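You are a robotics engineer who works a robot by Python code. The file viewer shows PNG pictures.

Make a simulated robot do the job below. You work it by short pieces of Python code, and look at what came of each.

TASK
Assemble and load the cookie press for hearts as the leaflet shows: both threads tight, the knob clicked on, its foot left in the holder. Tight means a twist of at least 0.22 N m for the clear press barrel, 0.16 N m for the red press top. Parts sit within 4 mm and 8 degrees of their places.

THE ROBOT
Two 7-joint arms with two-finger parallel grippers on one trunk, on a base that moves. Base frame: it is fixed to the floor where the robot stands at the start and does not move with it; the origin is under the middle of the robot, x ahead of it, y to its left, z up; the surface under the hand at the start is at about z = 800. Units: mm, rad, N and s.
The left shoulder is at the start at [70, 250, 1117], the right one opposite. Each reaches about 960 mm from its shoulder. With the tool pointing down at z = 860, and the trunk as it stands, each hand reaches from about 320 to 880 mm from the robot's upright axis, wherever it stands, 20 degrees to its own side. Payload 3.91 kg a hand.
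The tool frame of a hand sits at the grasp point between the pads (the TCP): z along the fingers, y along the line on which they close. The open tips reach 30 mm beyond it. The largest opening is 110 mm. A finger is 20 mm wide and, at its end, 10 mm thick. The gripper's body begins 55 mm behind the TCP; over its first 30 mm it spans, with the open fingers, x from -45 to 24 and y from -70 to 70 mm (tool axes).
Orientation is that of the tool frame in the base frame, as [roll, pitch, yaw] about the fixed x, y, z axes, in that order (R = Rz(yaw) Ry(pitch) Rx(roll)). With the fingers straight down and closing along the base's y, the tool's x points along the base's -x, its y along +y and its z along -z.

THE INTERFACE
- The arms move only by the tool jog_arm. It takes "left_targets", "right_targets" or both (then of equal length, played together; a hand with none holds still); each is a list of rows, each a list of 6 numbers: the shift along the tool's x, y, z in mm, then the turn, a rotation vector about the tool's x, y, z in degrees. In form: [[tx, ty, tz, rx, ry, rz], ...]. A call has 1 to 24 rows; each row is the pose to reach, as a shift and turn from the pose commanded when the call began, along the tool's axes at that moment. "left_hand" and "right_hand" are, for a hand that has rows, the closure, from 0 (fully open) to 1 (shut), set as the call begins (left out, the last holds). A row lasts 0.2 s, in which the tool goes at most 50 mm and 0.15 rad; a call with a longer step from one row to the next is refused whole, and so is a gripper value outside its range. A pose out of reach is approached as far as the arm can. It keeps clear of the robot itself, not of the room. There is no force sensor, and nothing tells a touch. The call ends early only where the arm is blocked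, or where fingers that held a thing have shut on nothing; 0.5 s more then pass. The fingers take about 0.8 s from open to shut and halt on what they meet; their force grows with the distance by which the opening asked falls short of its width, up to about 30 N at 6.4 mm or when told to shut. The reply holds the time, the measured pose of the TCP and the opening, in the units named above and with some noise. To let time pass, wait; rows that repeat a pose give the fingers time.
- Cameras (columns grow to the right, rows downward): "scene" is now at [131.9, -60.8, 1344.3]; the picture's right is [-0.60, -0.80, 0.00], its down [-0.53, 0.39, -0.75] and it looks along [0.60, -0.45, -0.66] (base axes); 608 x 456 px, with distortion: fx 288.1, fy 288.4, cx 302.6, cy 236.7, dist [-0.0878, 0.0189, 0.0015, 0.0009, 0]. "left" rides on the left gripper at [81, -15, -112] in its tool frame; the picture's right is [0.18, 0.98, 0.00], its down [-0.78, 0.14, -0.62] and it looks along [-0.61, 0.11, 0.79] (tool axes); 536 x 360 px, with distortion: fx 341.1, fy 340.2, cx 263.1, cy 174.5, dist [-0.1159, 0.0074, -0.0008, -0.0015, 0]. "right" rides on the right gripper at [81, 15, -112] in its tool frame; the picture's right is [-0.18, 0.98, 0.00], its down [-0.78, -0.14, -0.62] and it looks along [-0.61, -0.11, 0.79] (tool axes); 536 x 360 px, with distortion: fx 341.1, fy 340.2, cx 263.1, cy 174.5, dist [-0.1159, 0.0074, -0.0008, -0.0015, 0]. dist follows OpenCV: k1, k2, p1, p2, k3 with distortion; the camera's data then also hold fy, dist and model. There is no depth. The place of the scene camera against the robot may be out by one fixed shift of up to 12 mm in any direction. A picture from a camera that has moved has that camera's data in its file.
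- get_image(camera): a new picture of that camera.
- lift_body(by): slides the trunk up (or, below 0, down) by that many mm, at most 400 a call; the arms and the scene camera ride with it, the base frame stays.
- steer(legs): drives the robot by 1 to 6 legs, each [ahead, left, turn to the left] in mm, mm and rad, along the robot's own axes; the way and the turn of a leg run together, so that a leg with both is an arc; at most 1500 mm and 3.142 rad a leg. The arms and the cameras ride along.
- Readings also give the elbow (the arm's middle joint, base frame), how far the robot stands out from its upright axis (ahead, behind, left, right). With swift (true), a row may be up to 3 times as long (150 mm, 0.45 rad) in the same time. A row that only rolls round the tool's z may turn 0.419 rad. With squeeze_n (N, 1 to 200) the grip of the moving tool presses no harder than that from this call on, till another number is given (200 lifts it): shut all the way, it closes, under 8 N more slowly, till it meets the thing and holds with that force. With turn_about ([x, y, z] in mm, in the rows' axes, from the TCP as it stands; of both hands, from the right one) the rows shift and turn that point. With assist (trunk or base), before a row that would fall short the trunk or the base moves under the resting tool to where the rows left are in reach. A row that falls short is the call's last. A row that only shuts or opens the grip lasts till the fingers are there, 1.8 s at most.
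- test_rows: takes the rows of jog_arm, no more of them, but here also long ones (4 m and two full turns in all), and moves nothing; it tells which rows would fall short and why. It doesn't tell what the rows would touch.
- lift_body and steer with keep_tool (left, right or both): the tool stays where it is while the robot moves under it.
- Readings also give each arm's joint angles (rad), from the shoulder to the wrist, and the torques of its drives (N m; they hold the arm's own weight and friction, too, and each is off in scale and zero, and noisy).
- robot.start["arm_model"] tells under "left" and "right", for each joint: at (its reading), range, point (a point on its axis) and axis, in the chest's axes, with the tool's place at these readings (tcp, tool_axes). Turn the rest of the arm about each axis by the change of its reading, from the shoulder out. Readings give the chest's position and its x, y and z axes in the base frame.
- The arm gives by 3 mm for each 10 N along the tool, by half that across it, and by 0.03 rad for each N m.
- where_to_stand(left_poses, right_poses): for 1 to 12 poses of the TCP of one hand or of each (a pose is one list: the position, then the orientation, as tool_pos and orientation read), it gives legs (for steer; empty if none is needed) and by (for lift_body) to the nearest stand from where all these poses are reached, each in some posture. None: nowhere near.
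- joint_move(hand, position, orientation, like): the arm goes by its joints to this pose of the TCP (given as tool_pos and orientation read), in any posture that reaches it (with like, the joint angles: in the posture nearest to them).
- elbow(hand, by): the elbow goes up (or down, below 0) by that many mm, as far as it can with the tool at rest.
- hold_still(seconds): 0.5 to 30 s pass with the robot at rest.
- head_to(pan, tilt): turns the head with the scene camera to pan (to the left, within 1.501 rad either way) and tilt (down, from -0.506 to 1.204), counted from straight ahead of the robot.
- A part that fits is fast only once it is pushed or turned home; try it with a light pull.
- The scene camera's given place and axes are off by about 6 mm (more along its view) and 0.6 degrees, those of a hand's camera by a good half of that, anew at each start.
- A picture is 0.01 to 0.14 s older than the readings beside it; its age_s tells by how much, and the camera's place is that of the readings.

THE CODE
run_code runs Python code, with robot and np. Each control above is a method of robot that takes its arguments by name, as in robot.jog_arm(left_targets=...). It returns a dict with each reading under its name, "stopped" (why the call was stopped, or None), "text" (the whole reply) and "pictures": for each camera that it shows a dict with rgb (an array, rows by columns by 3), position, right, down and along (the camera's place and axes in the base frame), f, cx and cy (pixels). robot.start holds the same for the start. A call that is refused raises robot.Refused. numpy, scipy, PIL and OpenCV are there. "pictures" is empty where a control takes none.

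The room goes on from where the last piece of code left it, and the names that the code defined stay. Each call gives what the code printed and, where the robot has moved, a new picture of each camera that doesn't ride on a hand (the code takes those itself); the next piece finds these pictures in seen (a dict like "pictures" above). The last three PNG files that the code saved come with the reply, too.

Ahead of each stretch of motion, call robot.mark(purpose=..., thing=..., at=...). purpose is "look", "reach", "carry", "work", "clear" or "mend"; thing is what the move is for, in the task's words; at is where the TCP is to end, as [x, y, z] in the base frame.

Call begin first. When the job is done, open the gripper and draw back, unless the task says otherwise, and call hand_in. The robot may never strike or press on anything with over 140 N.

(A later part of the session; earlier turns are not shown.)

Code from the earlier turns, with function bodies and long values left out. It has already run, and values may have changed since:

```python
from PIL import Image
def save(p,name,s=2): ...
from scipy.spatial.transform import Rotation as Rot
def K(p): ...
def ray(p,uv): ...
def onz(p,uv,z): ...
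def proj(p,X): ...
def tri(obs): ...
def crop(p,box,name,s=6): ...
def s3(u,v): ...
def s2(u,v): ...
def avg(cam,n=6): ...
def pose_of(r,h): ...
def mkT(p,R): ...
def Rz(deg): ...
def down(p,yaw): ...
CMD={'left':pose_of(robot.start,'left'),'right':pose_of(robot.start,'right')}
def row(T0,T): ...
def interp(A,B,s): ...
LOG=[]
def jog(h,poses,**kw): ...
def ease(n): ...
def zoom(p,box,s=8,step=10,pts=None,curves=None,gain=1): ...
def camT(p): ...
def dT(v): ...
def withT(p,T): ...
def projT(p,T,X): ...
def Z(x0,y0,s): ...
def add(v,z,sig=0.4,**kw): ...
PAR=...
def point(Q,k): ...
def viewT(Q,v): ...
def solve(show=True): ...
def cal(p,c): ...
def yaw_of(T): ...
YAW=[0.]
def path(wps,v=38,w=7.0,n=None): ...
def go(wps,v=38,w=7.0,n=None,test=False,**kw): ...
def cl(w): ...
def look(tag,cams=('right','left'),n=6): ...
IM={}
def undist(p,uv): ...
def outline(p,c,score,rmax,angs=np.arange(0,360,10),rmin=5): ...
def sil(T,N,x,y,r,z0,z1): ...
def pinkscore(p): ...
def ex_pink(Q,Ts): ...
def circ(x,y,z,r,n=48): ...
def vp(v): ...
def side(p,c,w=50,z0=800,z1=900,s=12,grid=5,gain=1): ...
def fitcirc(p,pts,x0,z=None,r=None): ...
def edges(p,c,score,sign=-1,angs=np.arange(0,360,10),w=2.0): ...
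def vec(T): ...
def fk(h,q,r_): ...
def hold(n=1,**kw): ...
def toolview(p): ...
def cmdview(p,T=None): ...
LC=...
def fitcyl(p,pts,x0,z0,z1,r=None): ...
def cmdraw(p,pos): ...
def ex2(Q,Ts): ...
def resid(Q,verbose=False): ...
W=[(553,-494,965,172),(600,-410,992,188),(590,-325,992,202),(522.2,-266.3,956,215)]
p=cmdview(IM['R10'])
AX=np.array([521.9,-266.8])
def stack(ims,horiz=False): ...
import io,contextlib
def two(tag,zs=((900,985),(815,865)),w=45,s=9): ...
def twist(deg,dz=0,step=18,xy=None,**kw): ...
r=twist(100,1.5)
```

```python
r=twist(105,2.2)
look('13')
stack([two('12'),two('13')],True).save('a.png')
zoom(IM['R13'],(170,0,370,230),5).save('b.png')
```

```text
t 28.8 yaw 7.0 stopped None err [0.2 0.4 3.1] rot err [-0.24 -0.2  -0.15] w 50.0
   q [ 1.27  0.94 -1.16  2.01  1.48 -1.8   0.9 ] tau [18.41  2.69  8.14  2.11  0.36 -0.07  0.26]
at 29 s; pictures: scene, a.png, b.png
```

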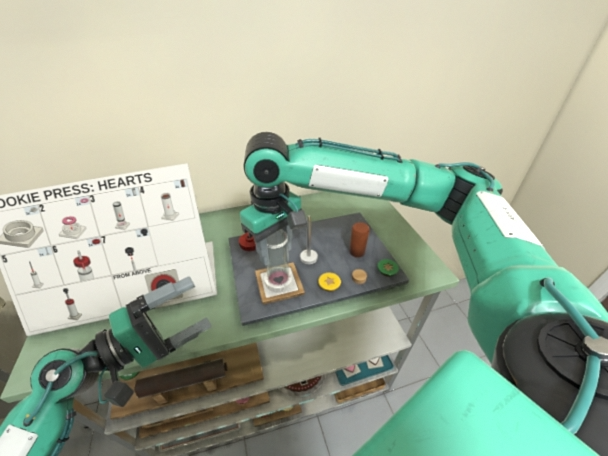

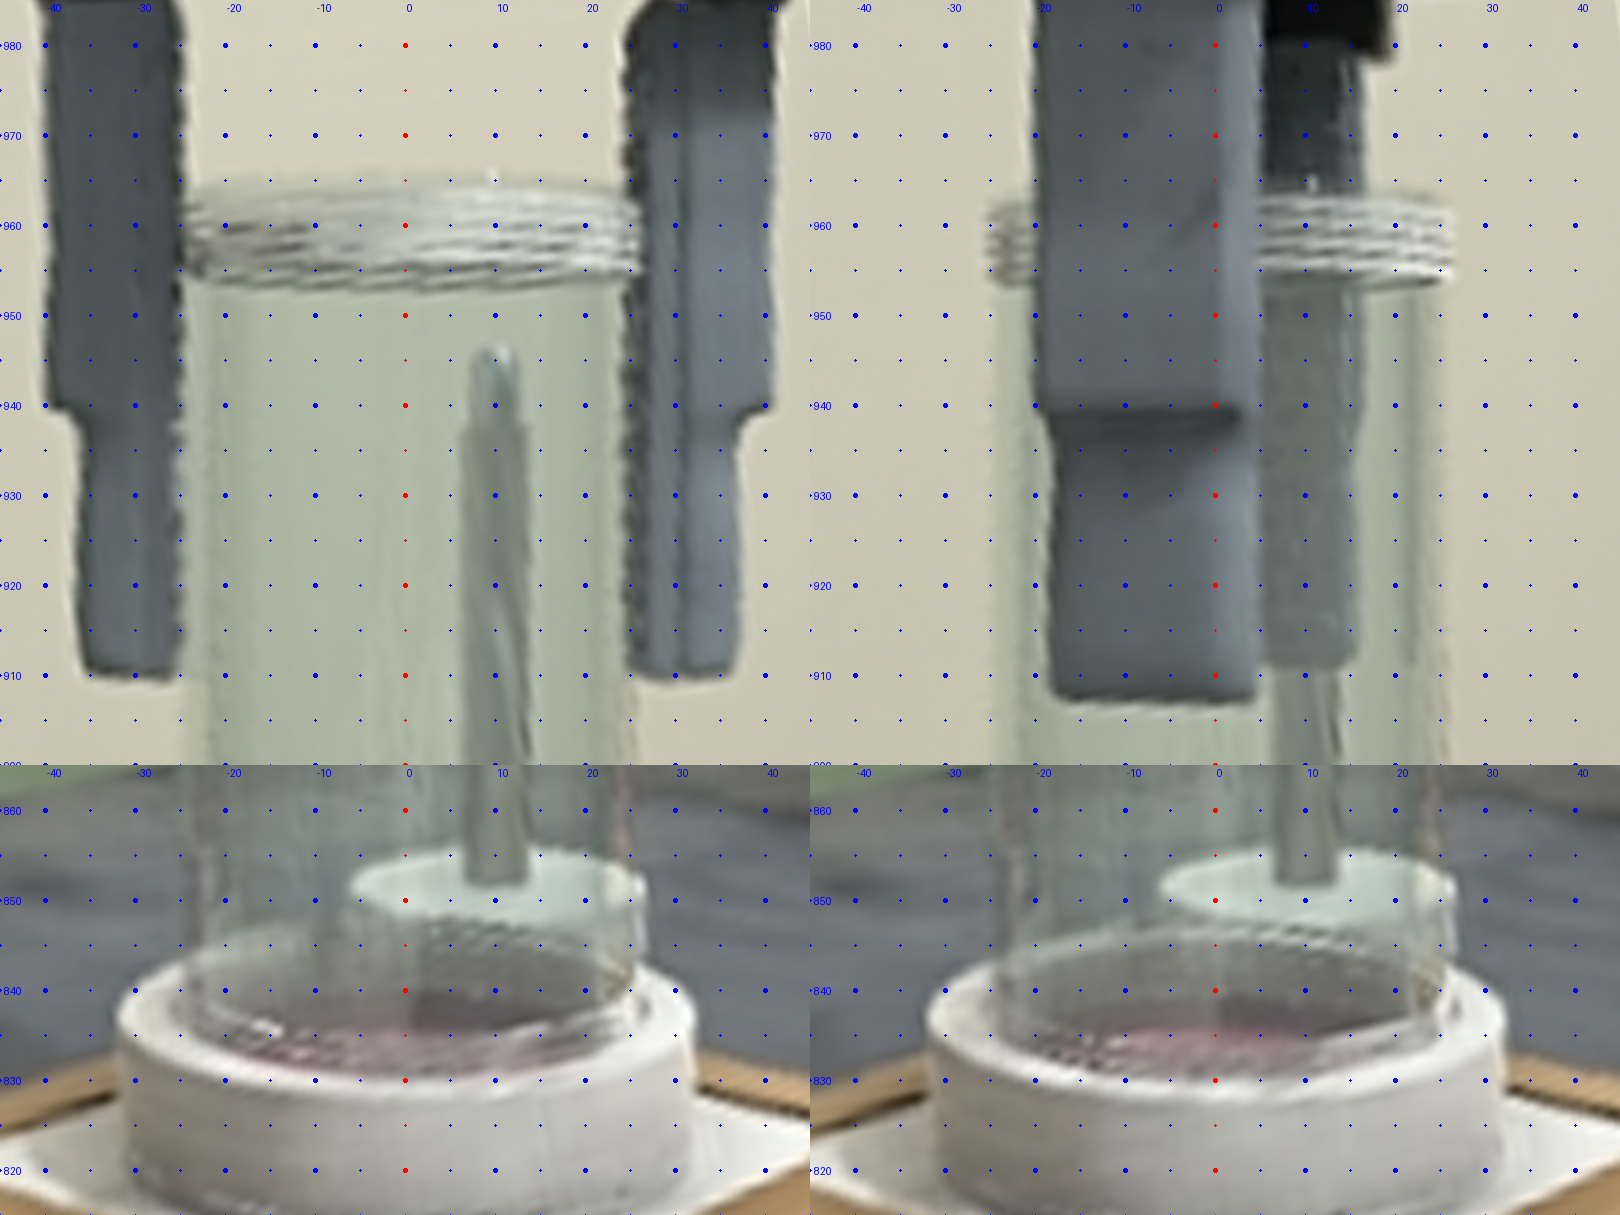

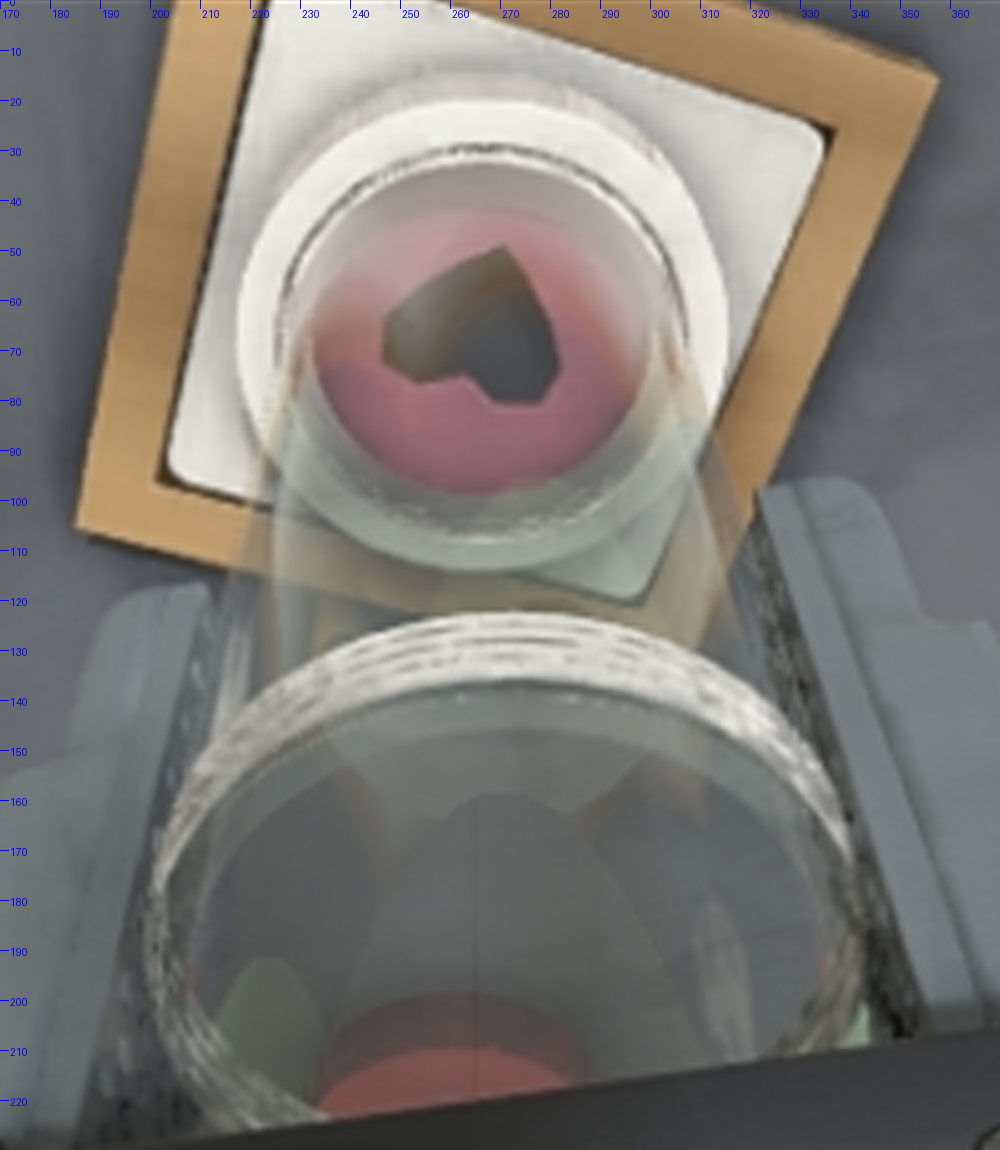

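```python
r=twist(107,0.4)
look('14')
stack([two('13'),two('14')],True).save('a.png')
```

```text
t 30.5 yaw -100.0 stopped None err [0.1 0.9 3.5] rot err [-0.21 -0.17 -0.13] w 50.0
   q [ 1.25  0.93 -1.12  2.01  1.46 -1.82  2.77] tau [18.25  1.78  8.11  3.43  0.5   0.31  0.32]
at 31 s; pictures: scene, a.png
```

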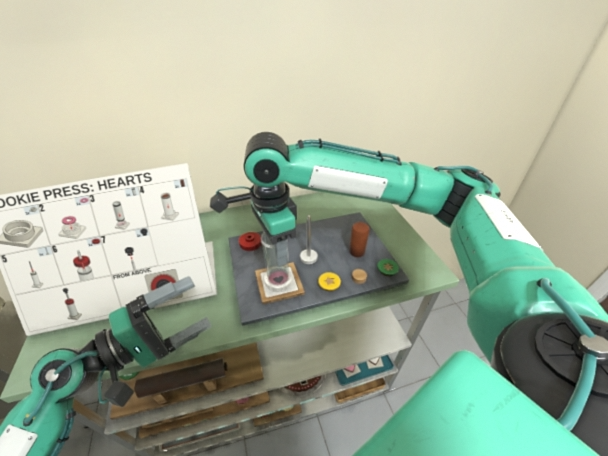

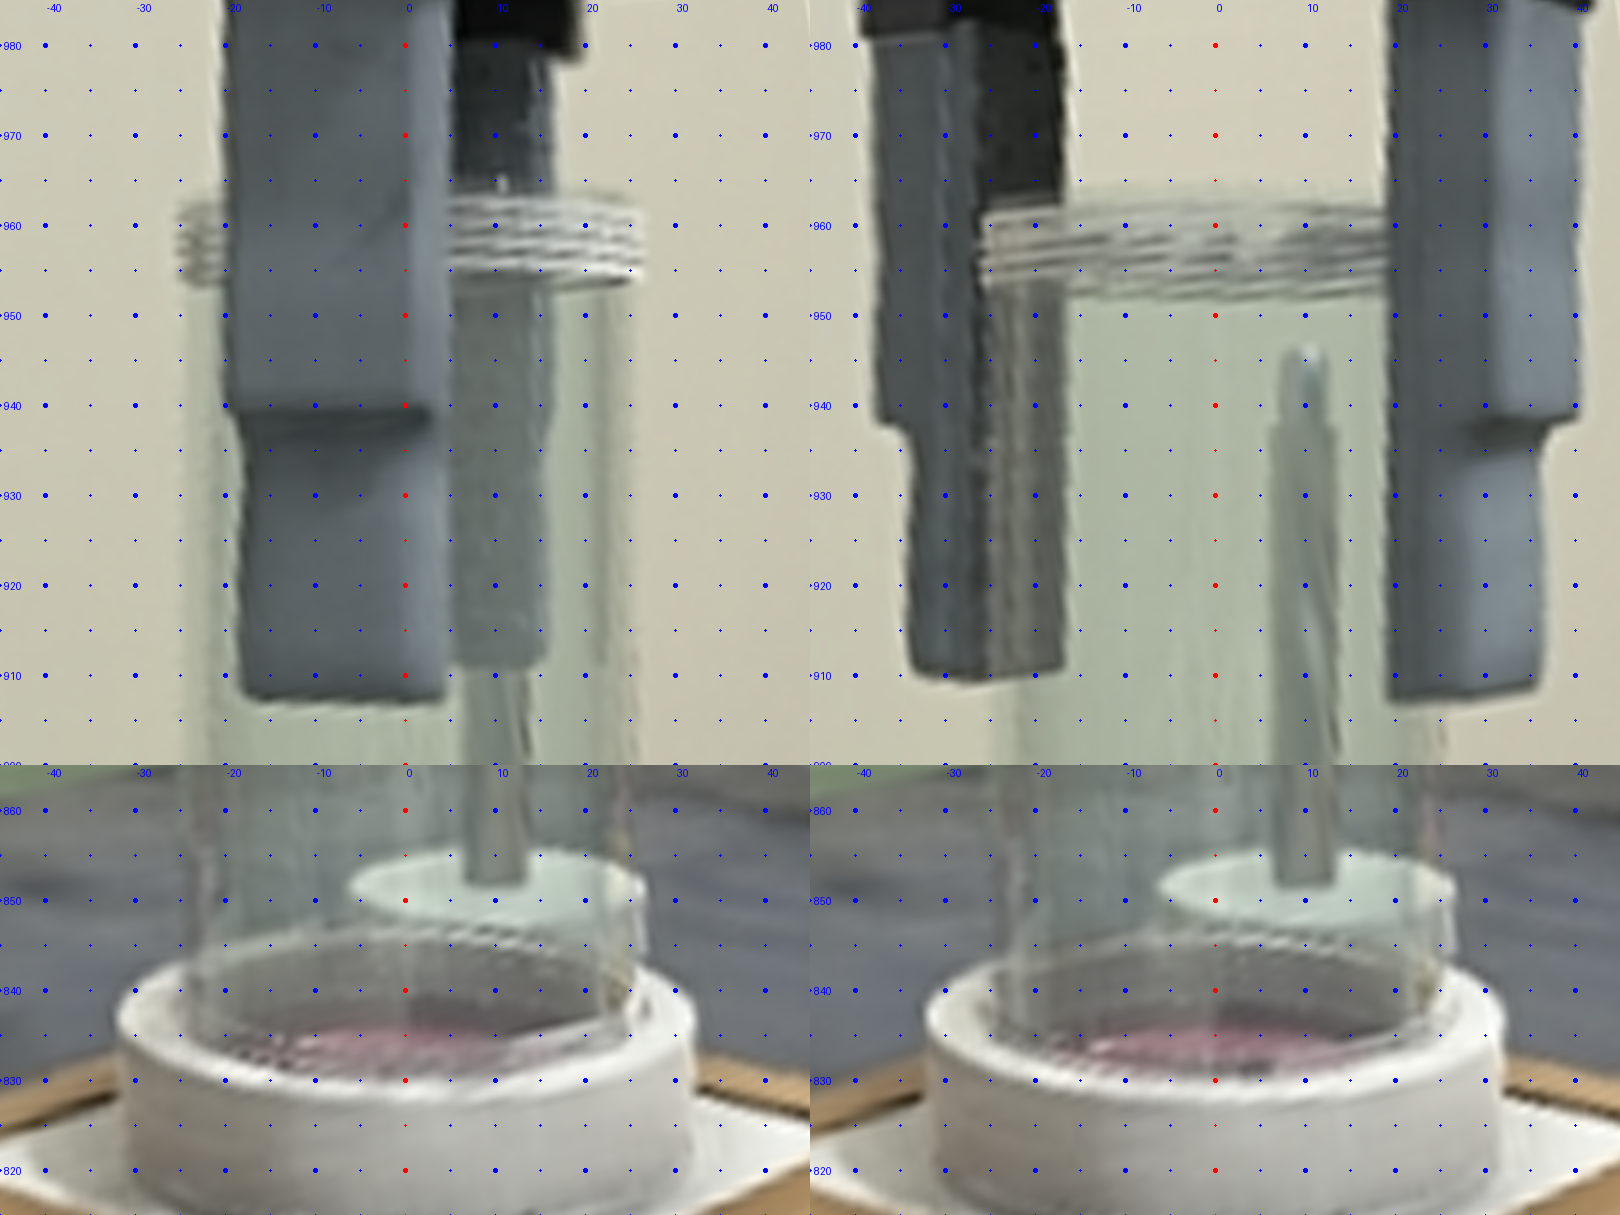

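```python
r=hold(right_hand=cl(64))
r=twist(-312,0,step=22)
look('15')
r=hold(right_hand=1,squeeze_n=9)
r=twist(100,1.0)
look('16')
stack([two('15'),two('16')],True).save('a.png')
stack([zoom(IM['R'+t],(170,0,370,230),4) for t in ('15','16')],True).save('b.png')
```

```text
right t 31.1 stopped None pos [ 521.2 -265.8  939.3] err [-0.7  1.   1.4] rot err [ 0.02 -0.21 -0.13] w 63.5
   q [ 1.24  0.93 -1.12  2.01  1.46 -1.81  2.77] tau [21.53  2.76  9.78  1.6   0.1  -0.02  0.13]
t 34.6 yaw 212.0 stopped None err [-0.1  0.8  2.7] rot err [-0.12  0.26  0.09] w 63.5
   q [ 1.32  0.95 -1.23  2.    1.5  -1.76 -2.68] tau [20.61  2.65  9.93  2.58 -0.05  0.12  0.3 ]
right t 35.9 stopped None pos [ 522.1 -265.8  940.7] err [0.2 1.  2.8] rot err [0.03 0.02 0.2 ] w 50.4
   q [ 1.32  0.95 -1.23  2.01  1.5  -1.75 -2.68] tau [21.93  1.7  10.78  2.02  0.    0.01  0.24]
t 37.8 yaw 112.0 stopped None err [0.  0.6 1.2] rot err [ 0.09 -0.06  0.16] w 50.4
   q [ 1.3   0.95 -1.19  2.01  1.49 -1.77 -0.94] tau [20.98  3.7   9.71  1.89  0.1  -0.12  0.21]
at 38 s; pictures: scene, a.png, b.png
```

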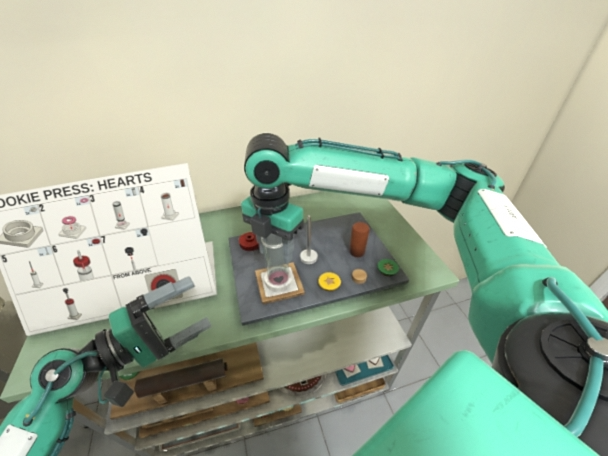

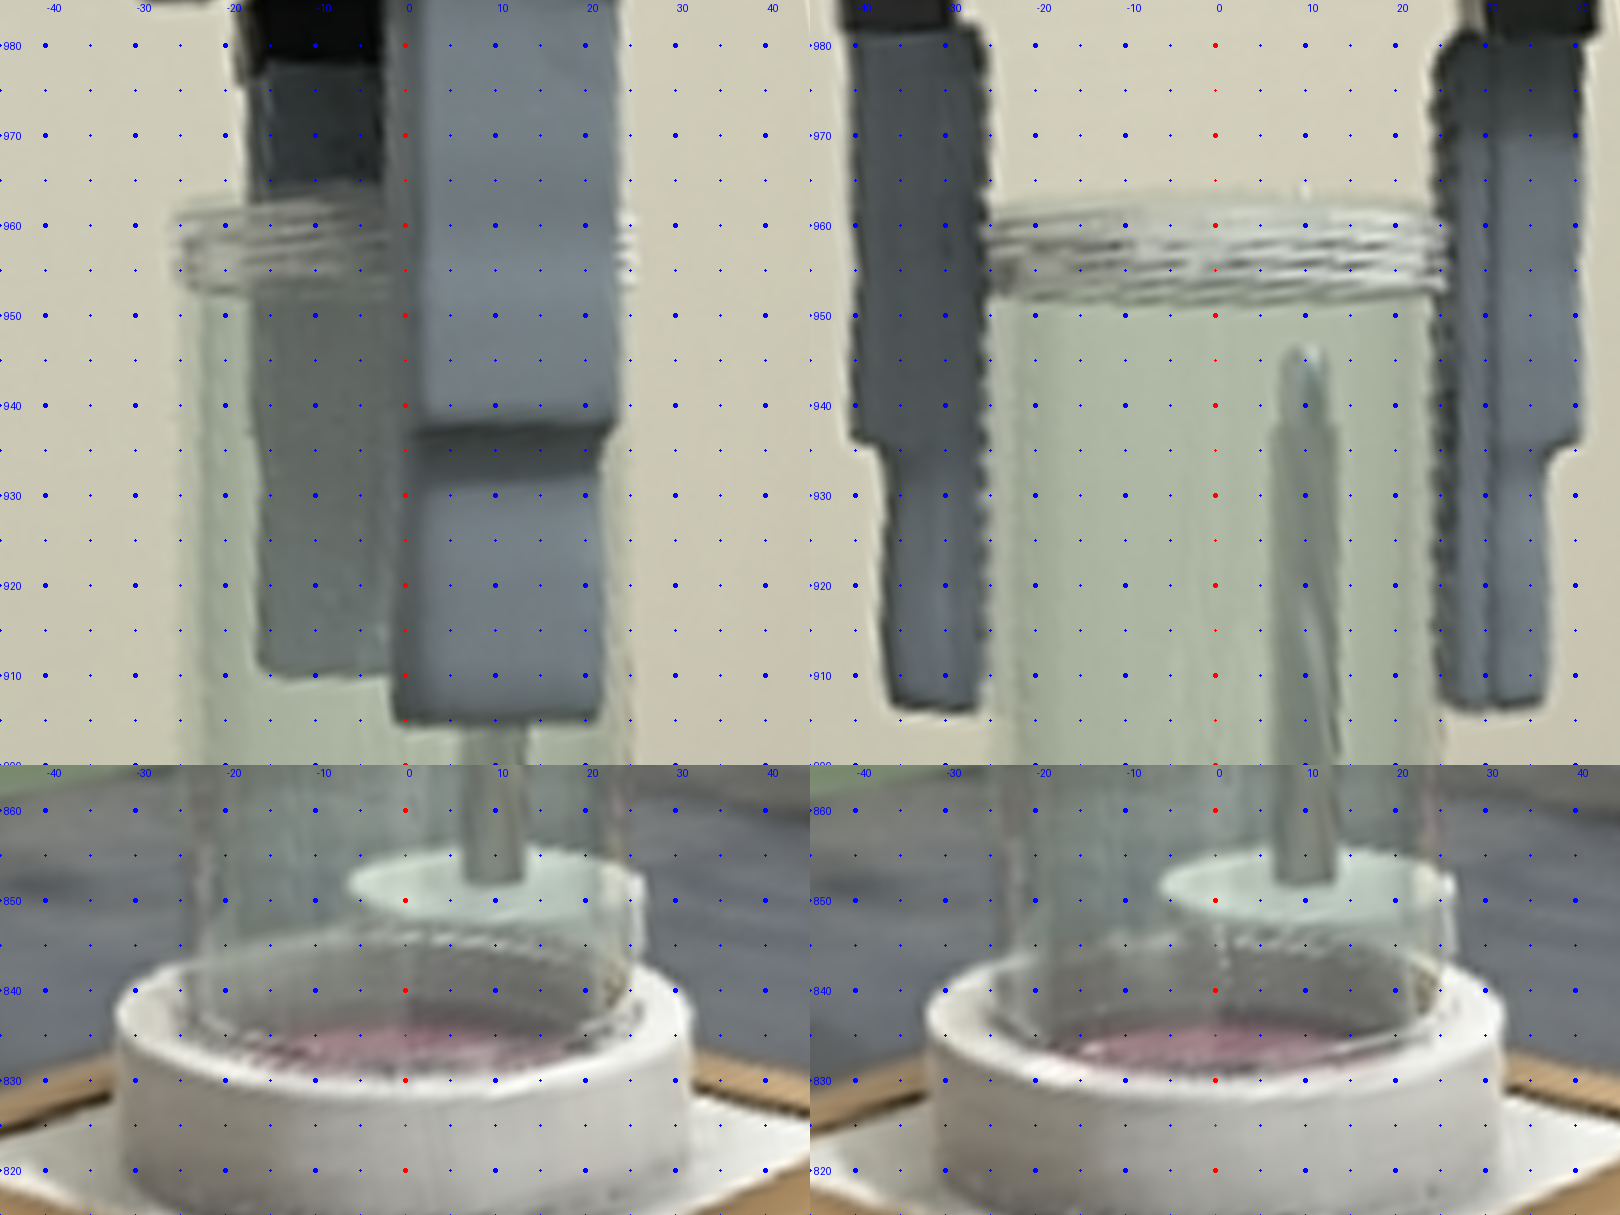

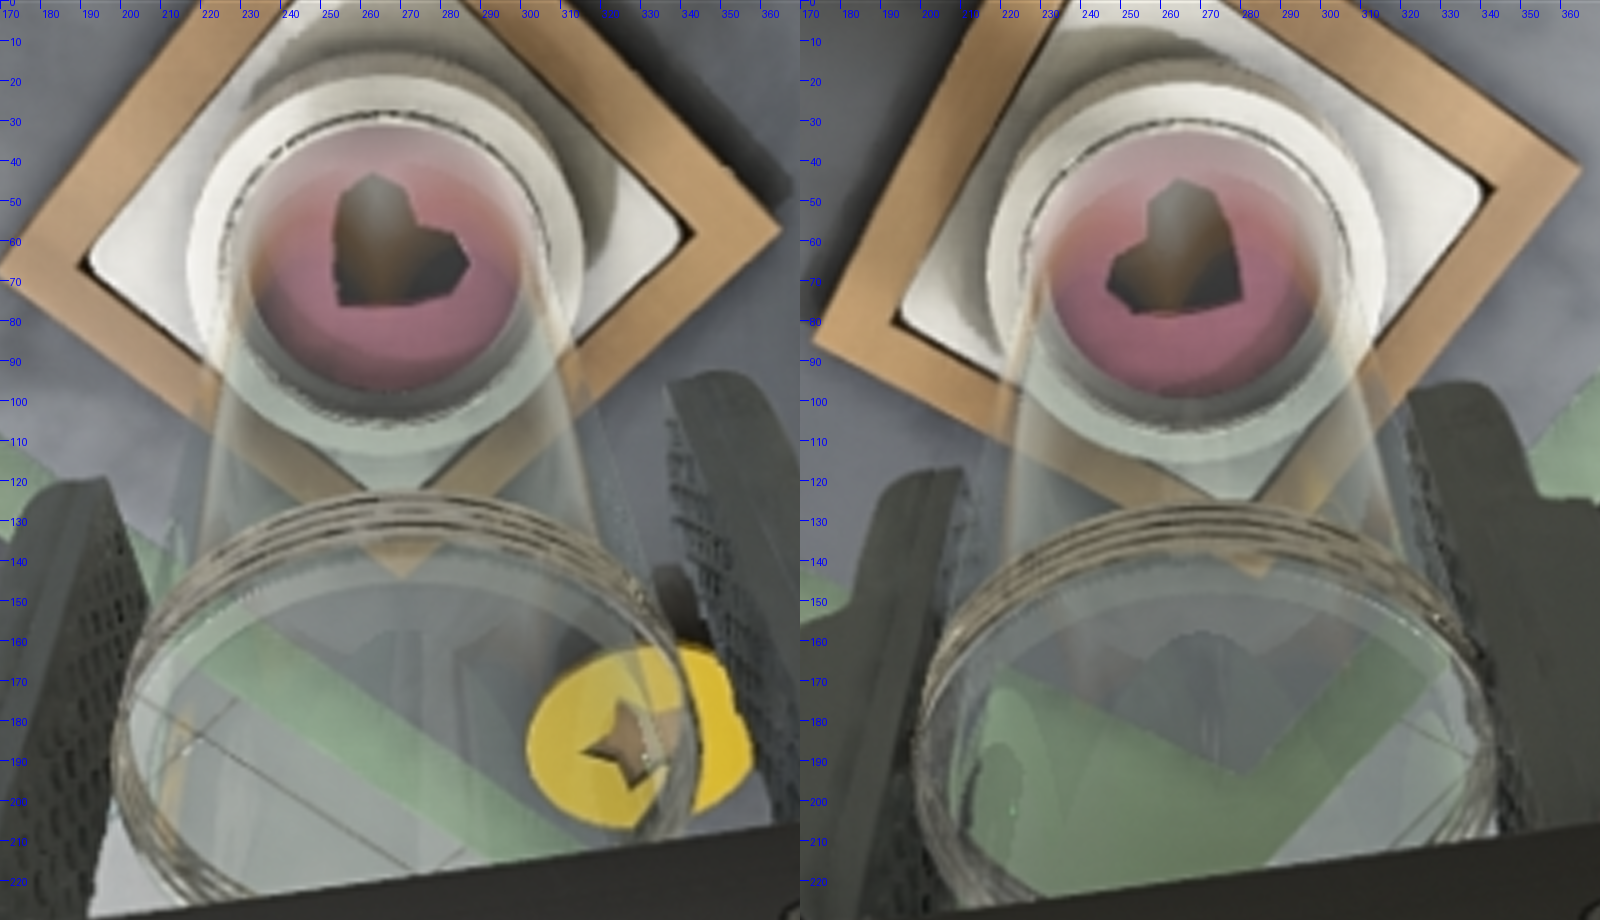

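```python
tau7=lambda r:r['right_joint torques'][6]
tags=[]
for i in range(2):
    r=twist(106,0.6);look('17_%d'%i);tags.append('17_%d'%i)
    if tau7(r)>0.38: break
stack([two(t) for t in tags],True).save('a.png')
stack([zoom(IM['R'+t],(170,0,370,230),4) for t in tags],True).save('b.png')
```

```text
t 39.7 yaw 6.0 stopped None err [-0.5  0.3  1.2] rot err [-0.05 -0.35  0.16] w 50.3
   q [ 1.27  0.94 -1.15  2.01  1.47 -1.79  0.91] tau [18.66  2.59  9.08  1.63  0.22 -0.19  0.27]
t 41.6 yaw -100.0 stopped None err [0.3 0.6 1.9] rot err [0.01 0.03 0.16] w 50.3
   q [ 1.23  0.93 -1.11  2.    1.46 -1.82  2.76] tau [20.6   3.05  9.55  2.6   0.31  0.15  0.26]
at 42 s; pictures: scene, a.png, b.png
```

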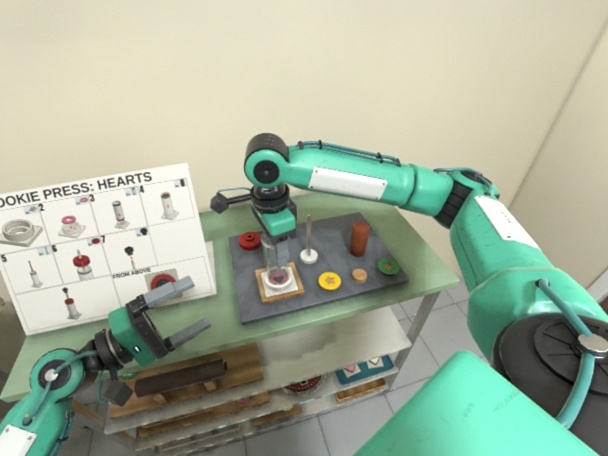

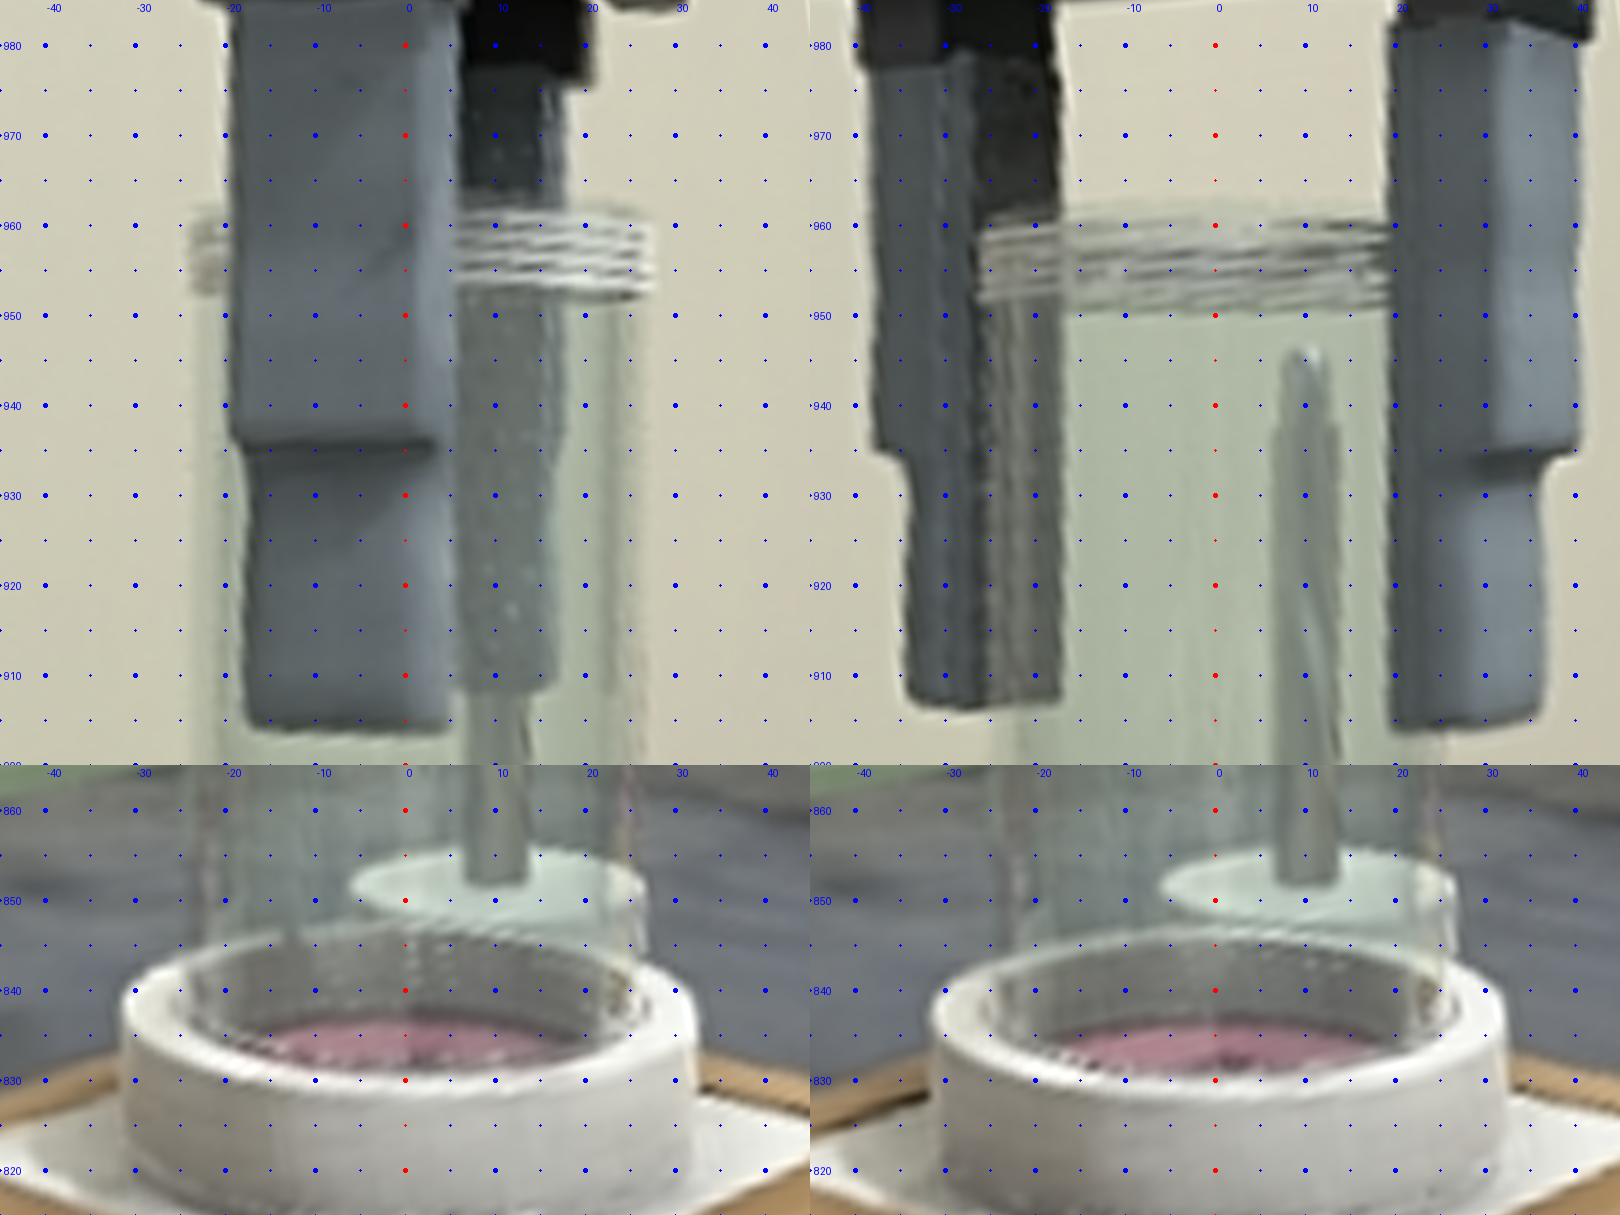

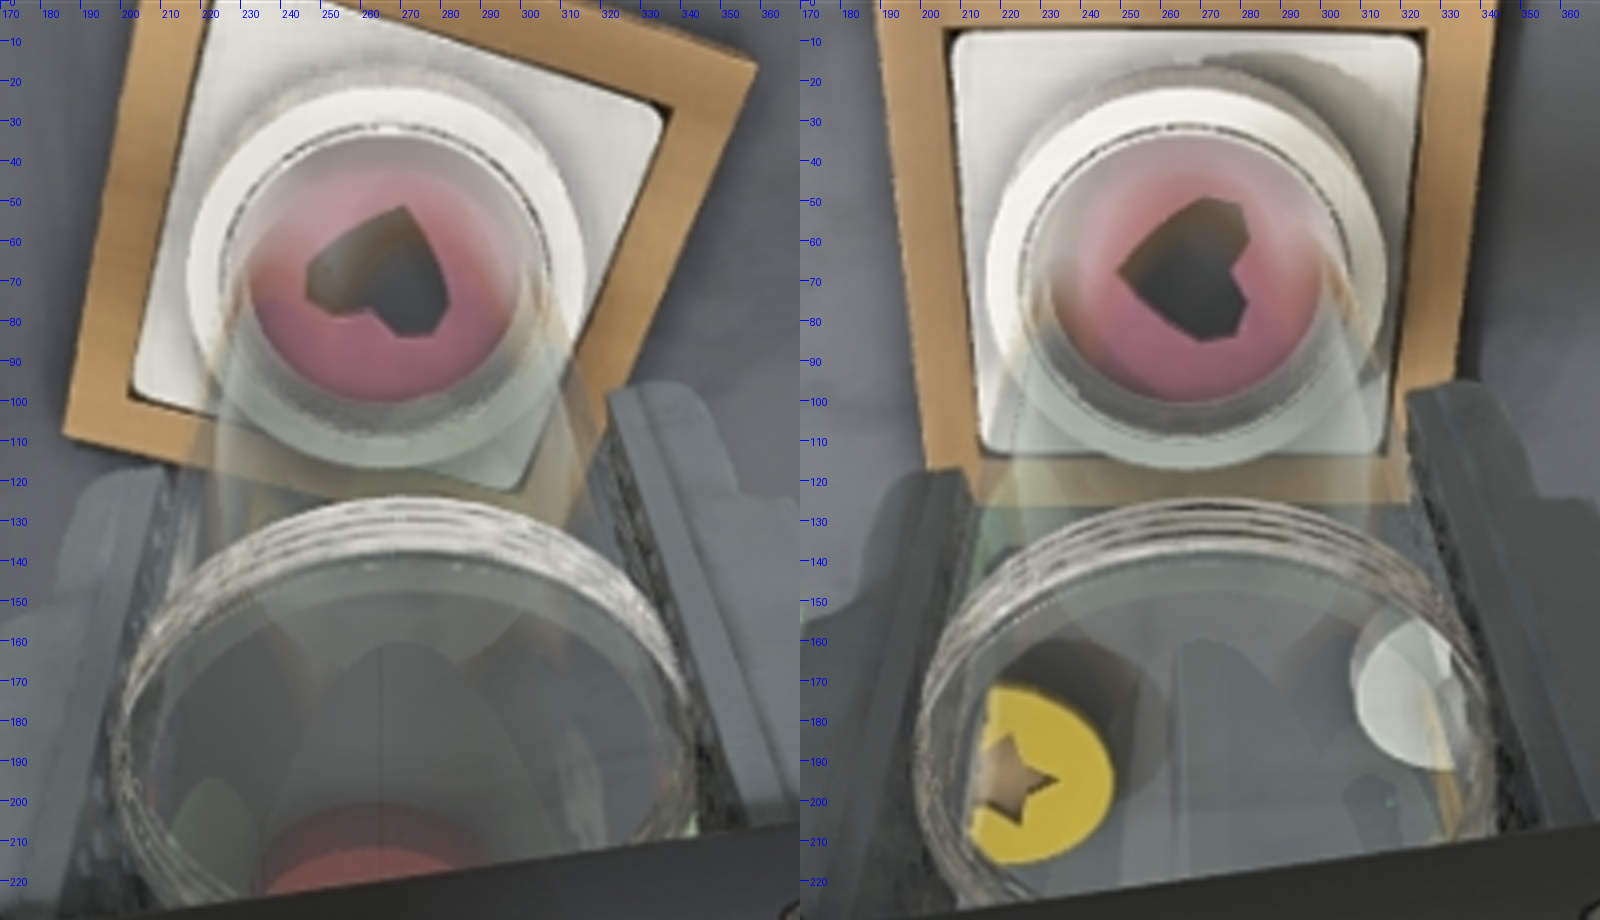

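```python
r=hold(right_hand=cl(64))
r=twist(-312,0,step=22)
look('18')
r=hold(right_hand=1,squeeze_n=9)
tags=['18']
for i,(a,dz) in enumerate([(100,1.3),(70,.5),(70,.5),(72,.5)]):
    r=twist(a,dz);look('19_%d'%i);tags.append('19_%d'%i)
    if tau7(r)>0.35: break
stack([two(t,((940,975),(815,855)),45,8) for t in tags[-2:]],True).save('a.png')
stack([zoom(IM['R'+t],(170,0,370,230),4) for t in tags[-2:]],True).save('b.png')
stack([two(t,((945,970),),45,9) for t in tags]).save('c.png')
```

```text
right t 42.1 stopped None pos [ 520.8 -266.   938. ] err [-1.1  0.8  2.3] rot err [ 0.14 -0.18 -0.02] w 64.1
   q [ 1.23  0.93 -1.11  2.01  1.46 -1.82  2.76] tau [20.87  2.61  9.27  2.34  0.06  0.04  0.13]
t 45.6 yaw 212.0 stopped None err [-0.9  0.4  2. ] rot err [-0.08 -0.05  0.49] w 64.1
   q [ 1.33  0.96 -1.24  2.01  1.5  -1.75 -2.69] tau [20.46  2.14  9.95  1.98  0.11  0.04  0.19]
right t 46.9 stopped None pos [ 521.4 -266.2  937.5] err [-0.5  0.6  1.8] rot err [ 0.04 -0.11  0.26] w 50.5
   q [ 1.33  0.96 -1.24  2.01  1.5  -1.75 -2.68] tau [21.33  1.11  9.35  2.3  -0.12 -0.04  0.2 ]
t 48.7 yaw 112.0 stopped None err [0.4 1.4 1.4] rot err [-0.17 -0.35 -0.01] w 50.5
   q [ 1.28  0.95 -1.19  2.01  1.47 -1.77 -0.93] tau [18.6   2.14  8.48  2.21  0.35 -0.15  0.19]
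t 50.0 yaw 42.0 stopped None err [0.8 1.2 1.5] rot err [-0.04 -0.27 -0.2 ] w 50.5
   q [ 1.27  0.94 -1.17  2.01  1.47 -1.78  0.29] tau [18.96  2.17  9.14  1.89  0.19 -0.1   0.26]
t 51.4 yaw -28.0 stopped None err [-0.6  0.3  2.3] rot err [-0.03 -0.11 -0.17] w 50.5
   q [ 1.25  0.94 -1.14  2.01  1.47 -1.8   1.51] tau [19.08  2.85  8.4   2.74  0.34 -0.05  0.2 ]
t 52.7 yaw -100.0 stopped None err [-0.4  0.2  2.4] rot err [ 0.23 -0.01 -0.19] w 50.5
   q [ 1.21  0.93 -1.09  2.    1.45 -1.82  2.76] tau [19.01  2.38  8.47  2.6   0.09  0.08  0.31]
at 53 s; pictures: scene, a.png, b.png, c.png
```

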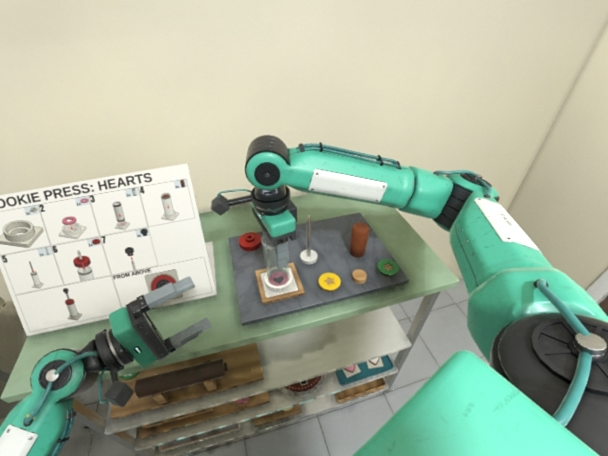

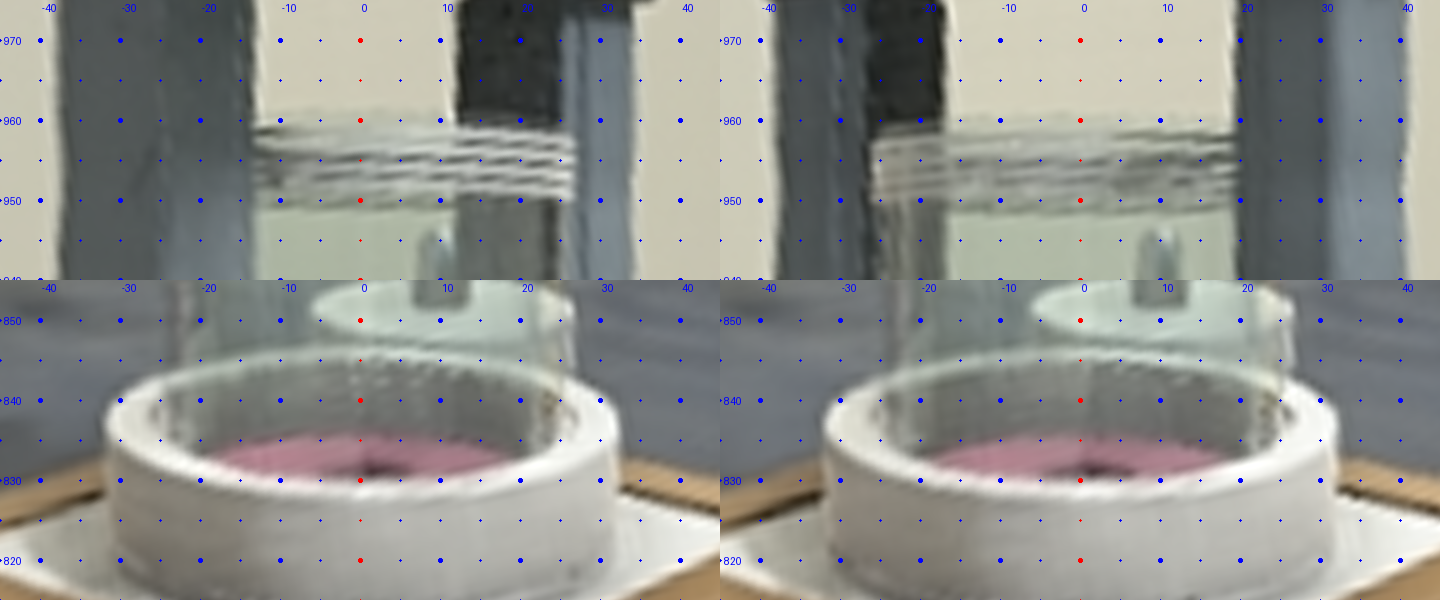

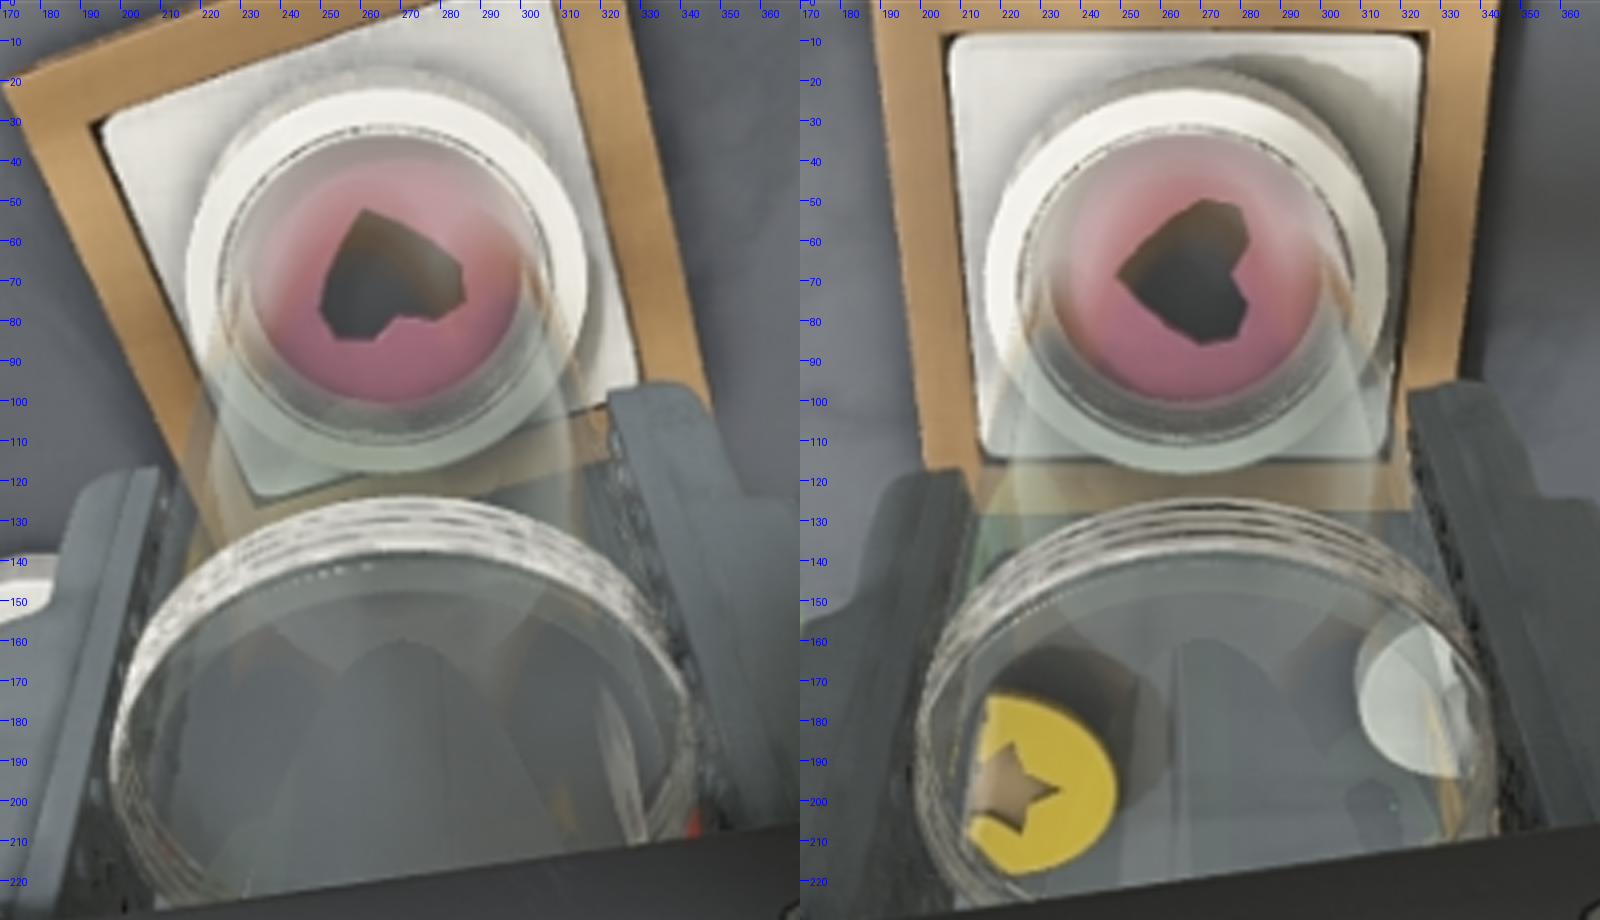

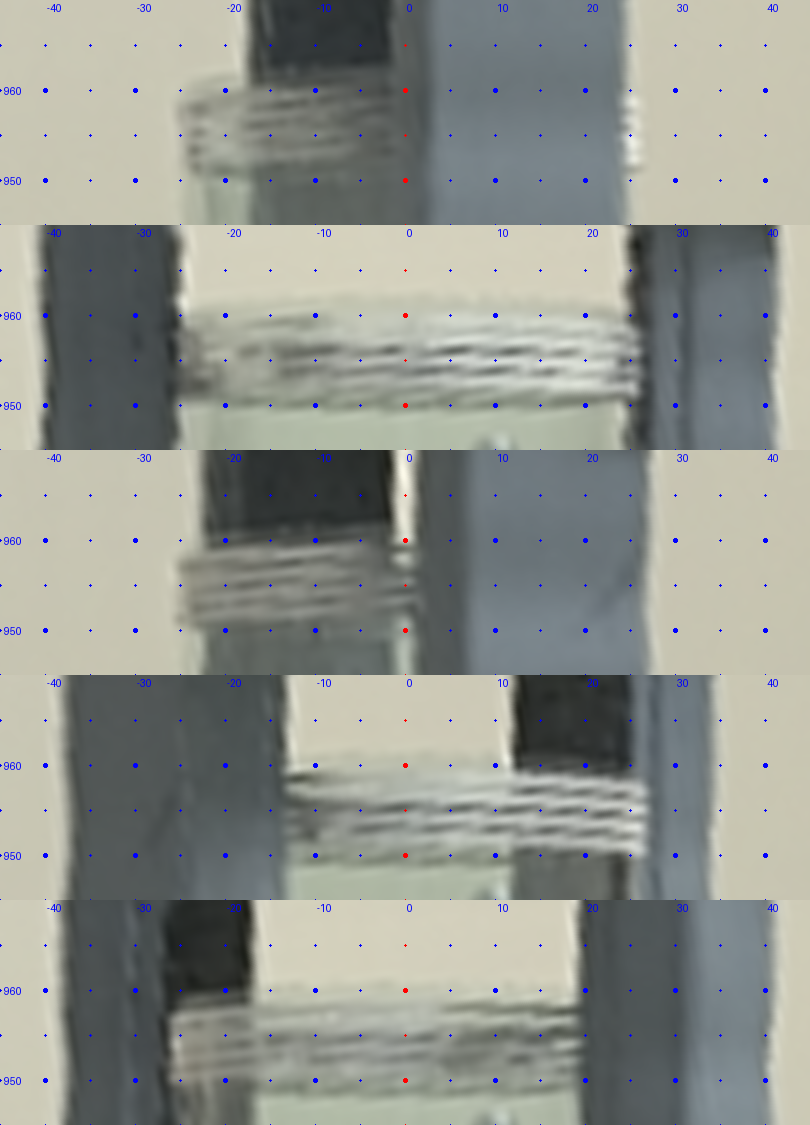

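```python
r=hold(right_hand=cl(64))
r=twist(-270,0,step=22)
look('20')
r=hold(right_hand=1,squeeze_n=9)
tags=['20']
for i,(a,dz) in enumerate([(44,.8),(44,.3),(44,.3),(44,.3)]):
    r=twist(a,dz);look('21_%d'%i);tags.append('21_%d'%i)
    if tau7(r)>0.35: break
stack([two(t,((940,975),(815,855)),45,8) for t in tags[-2:]],True).save('a.png')
stack([zoom(IM['R'+t],(170,0,370,230),4) for t in tags[-2:]],True).save('b.png')
stack([two(t,((945,970),),45,9) for t in tags]).save('c.png')
```

```text
right t 53.3 stopped None pos [ 521.1 -266.6  935. ] err [-0.8  0.2  2.1] rot err [ 0.34 -0.03 -0.19] w 63.4
   q [ 1.21  0.93 -1.09  2.01  1.45 -1.82  2.76] tau [20.83  3.31  9.58  2.03  0.08  0.04  0.12]
t 56.4 yaw 170.0 stopped None err [-0.7 -0.1  2.4] rot err [-0.08  0.07  0.43] w 63.4
   q [ 1.32  0.95 -1.23  2.01  1.49 -1.75 -1.96] tau [20.32  1.64 10.31  1.34  0.02  0.14  0.27]
right t 57.7 stopped None pos [ 520.7 -266.9  935. ] err [-1.2 -0.1  2.1] rot err [-0.06 -0.16 -0.03] w 50.9
   q [ 1.32  0.95 -1.23  2.01  1.49 -1.75 -1.95] tau [21.51  2.2   9.82  1.75 -0.05  0.14  0.18]
t 58.7 yaw 126.0 stopped None err [-0.5  0.3  2.8] rot err [0.19 0.03 0.03] w 50.9
   q [ 1.29  0.95 -1.2   2.    1.48 -1.76 -1.18] tau [20.67  2.04  9.81  1.01 -0.07 -0.11  0.23]
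t 60.0 yaw 82.0 stopped None err [0.3 0.7 2.9] rot err [-0.14 -0.19 -0.26] w 50.9
   q [ 1.3   0.95 -1.2   2.01  1.48 -1.76 -0.41] tau [19.2   2.57  8.18  3.    0.43 -0.69  0.22]
t 61.0 yaw 38.0 stopped None err [0.4 0.7 3. ] rot err [-0.1   0.07 -0.21] w 50.9
   q [ 1.27  0.94 -1.17  2.    1.47 -1.78  0.36] tau [19.93  2.78  8.08  1.96  0.51 -0.26  0.14]
t 62.1 yaw -6.0 stopped None err [-1.4  0.8  0.6] rot err [0.06 0.28 0.24] w 50.9
   q [ 1.25  0.94 -1.15  2.01  1.47 -1.79  1.12] tau [21.32  2.47  9.78  1.71 -0.19 -0.01  0.32]
at 62 s; pictures: scene, a.png, b.png, c.png
```

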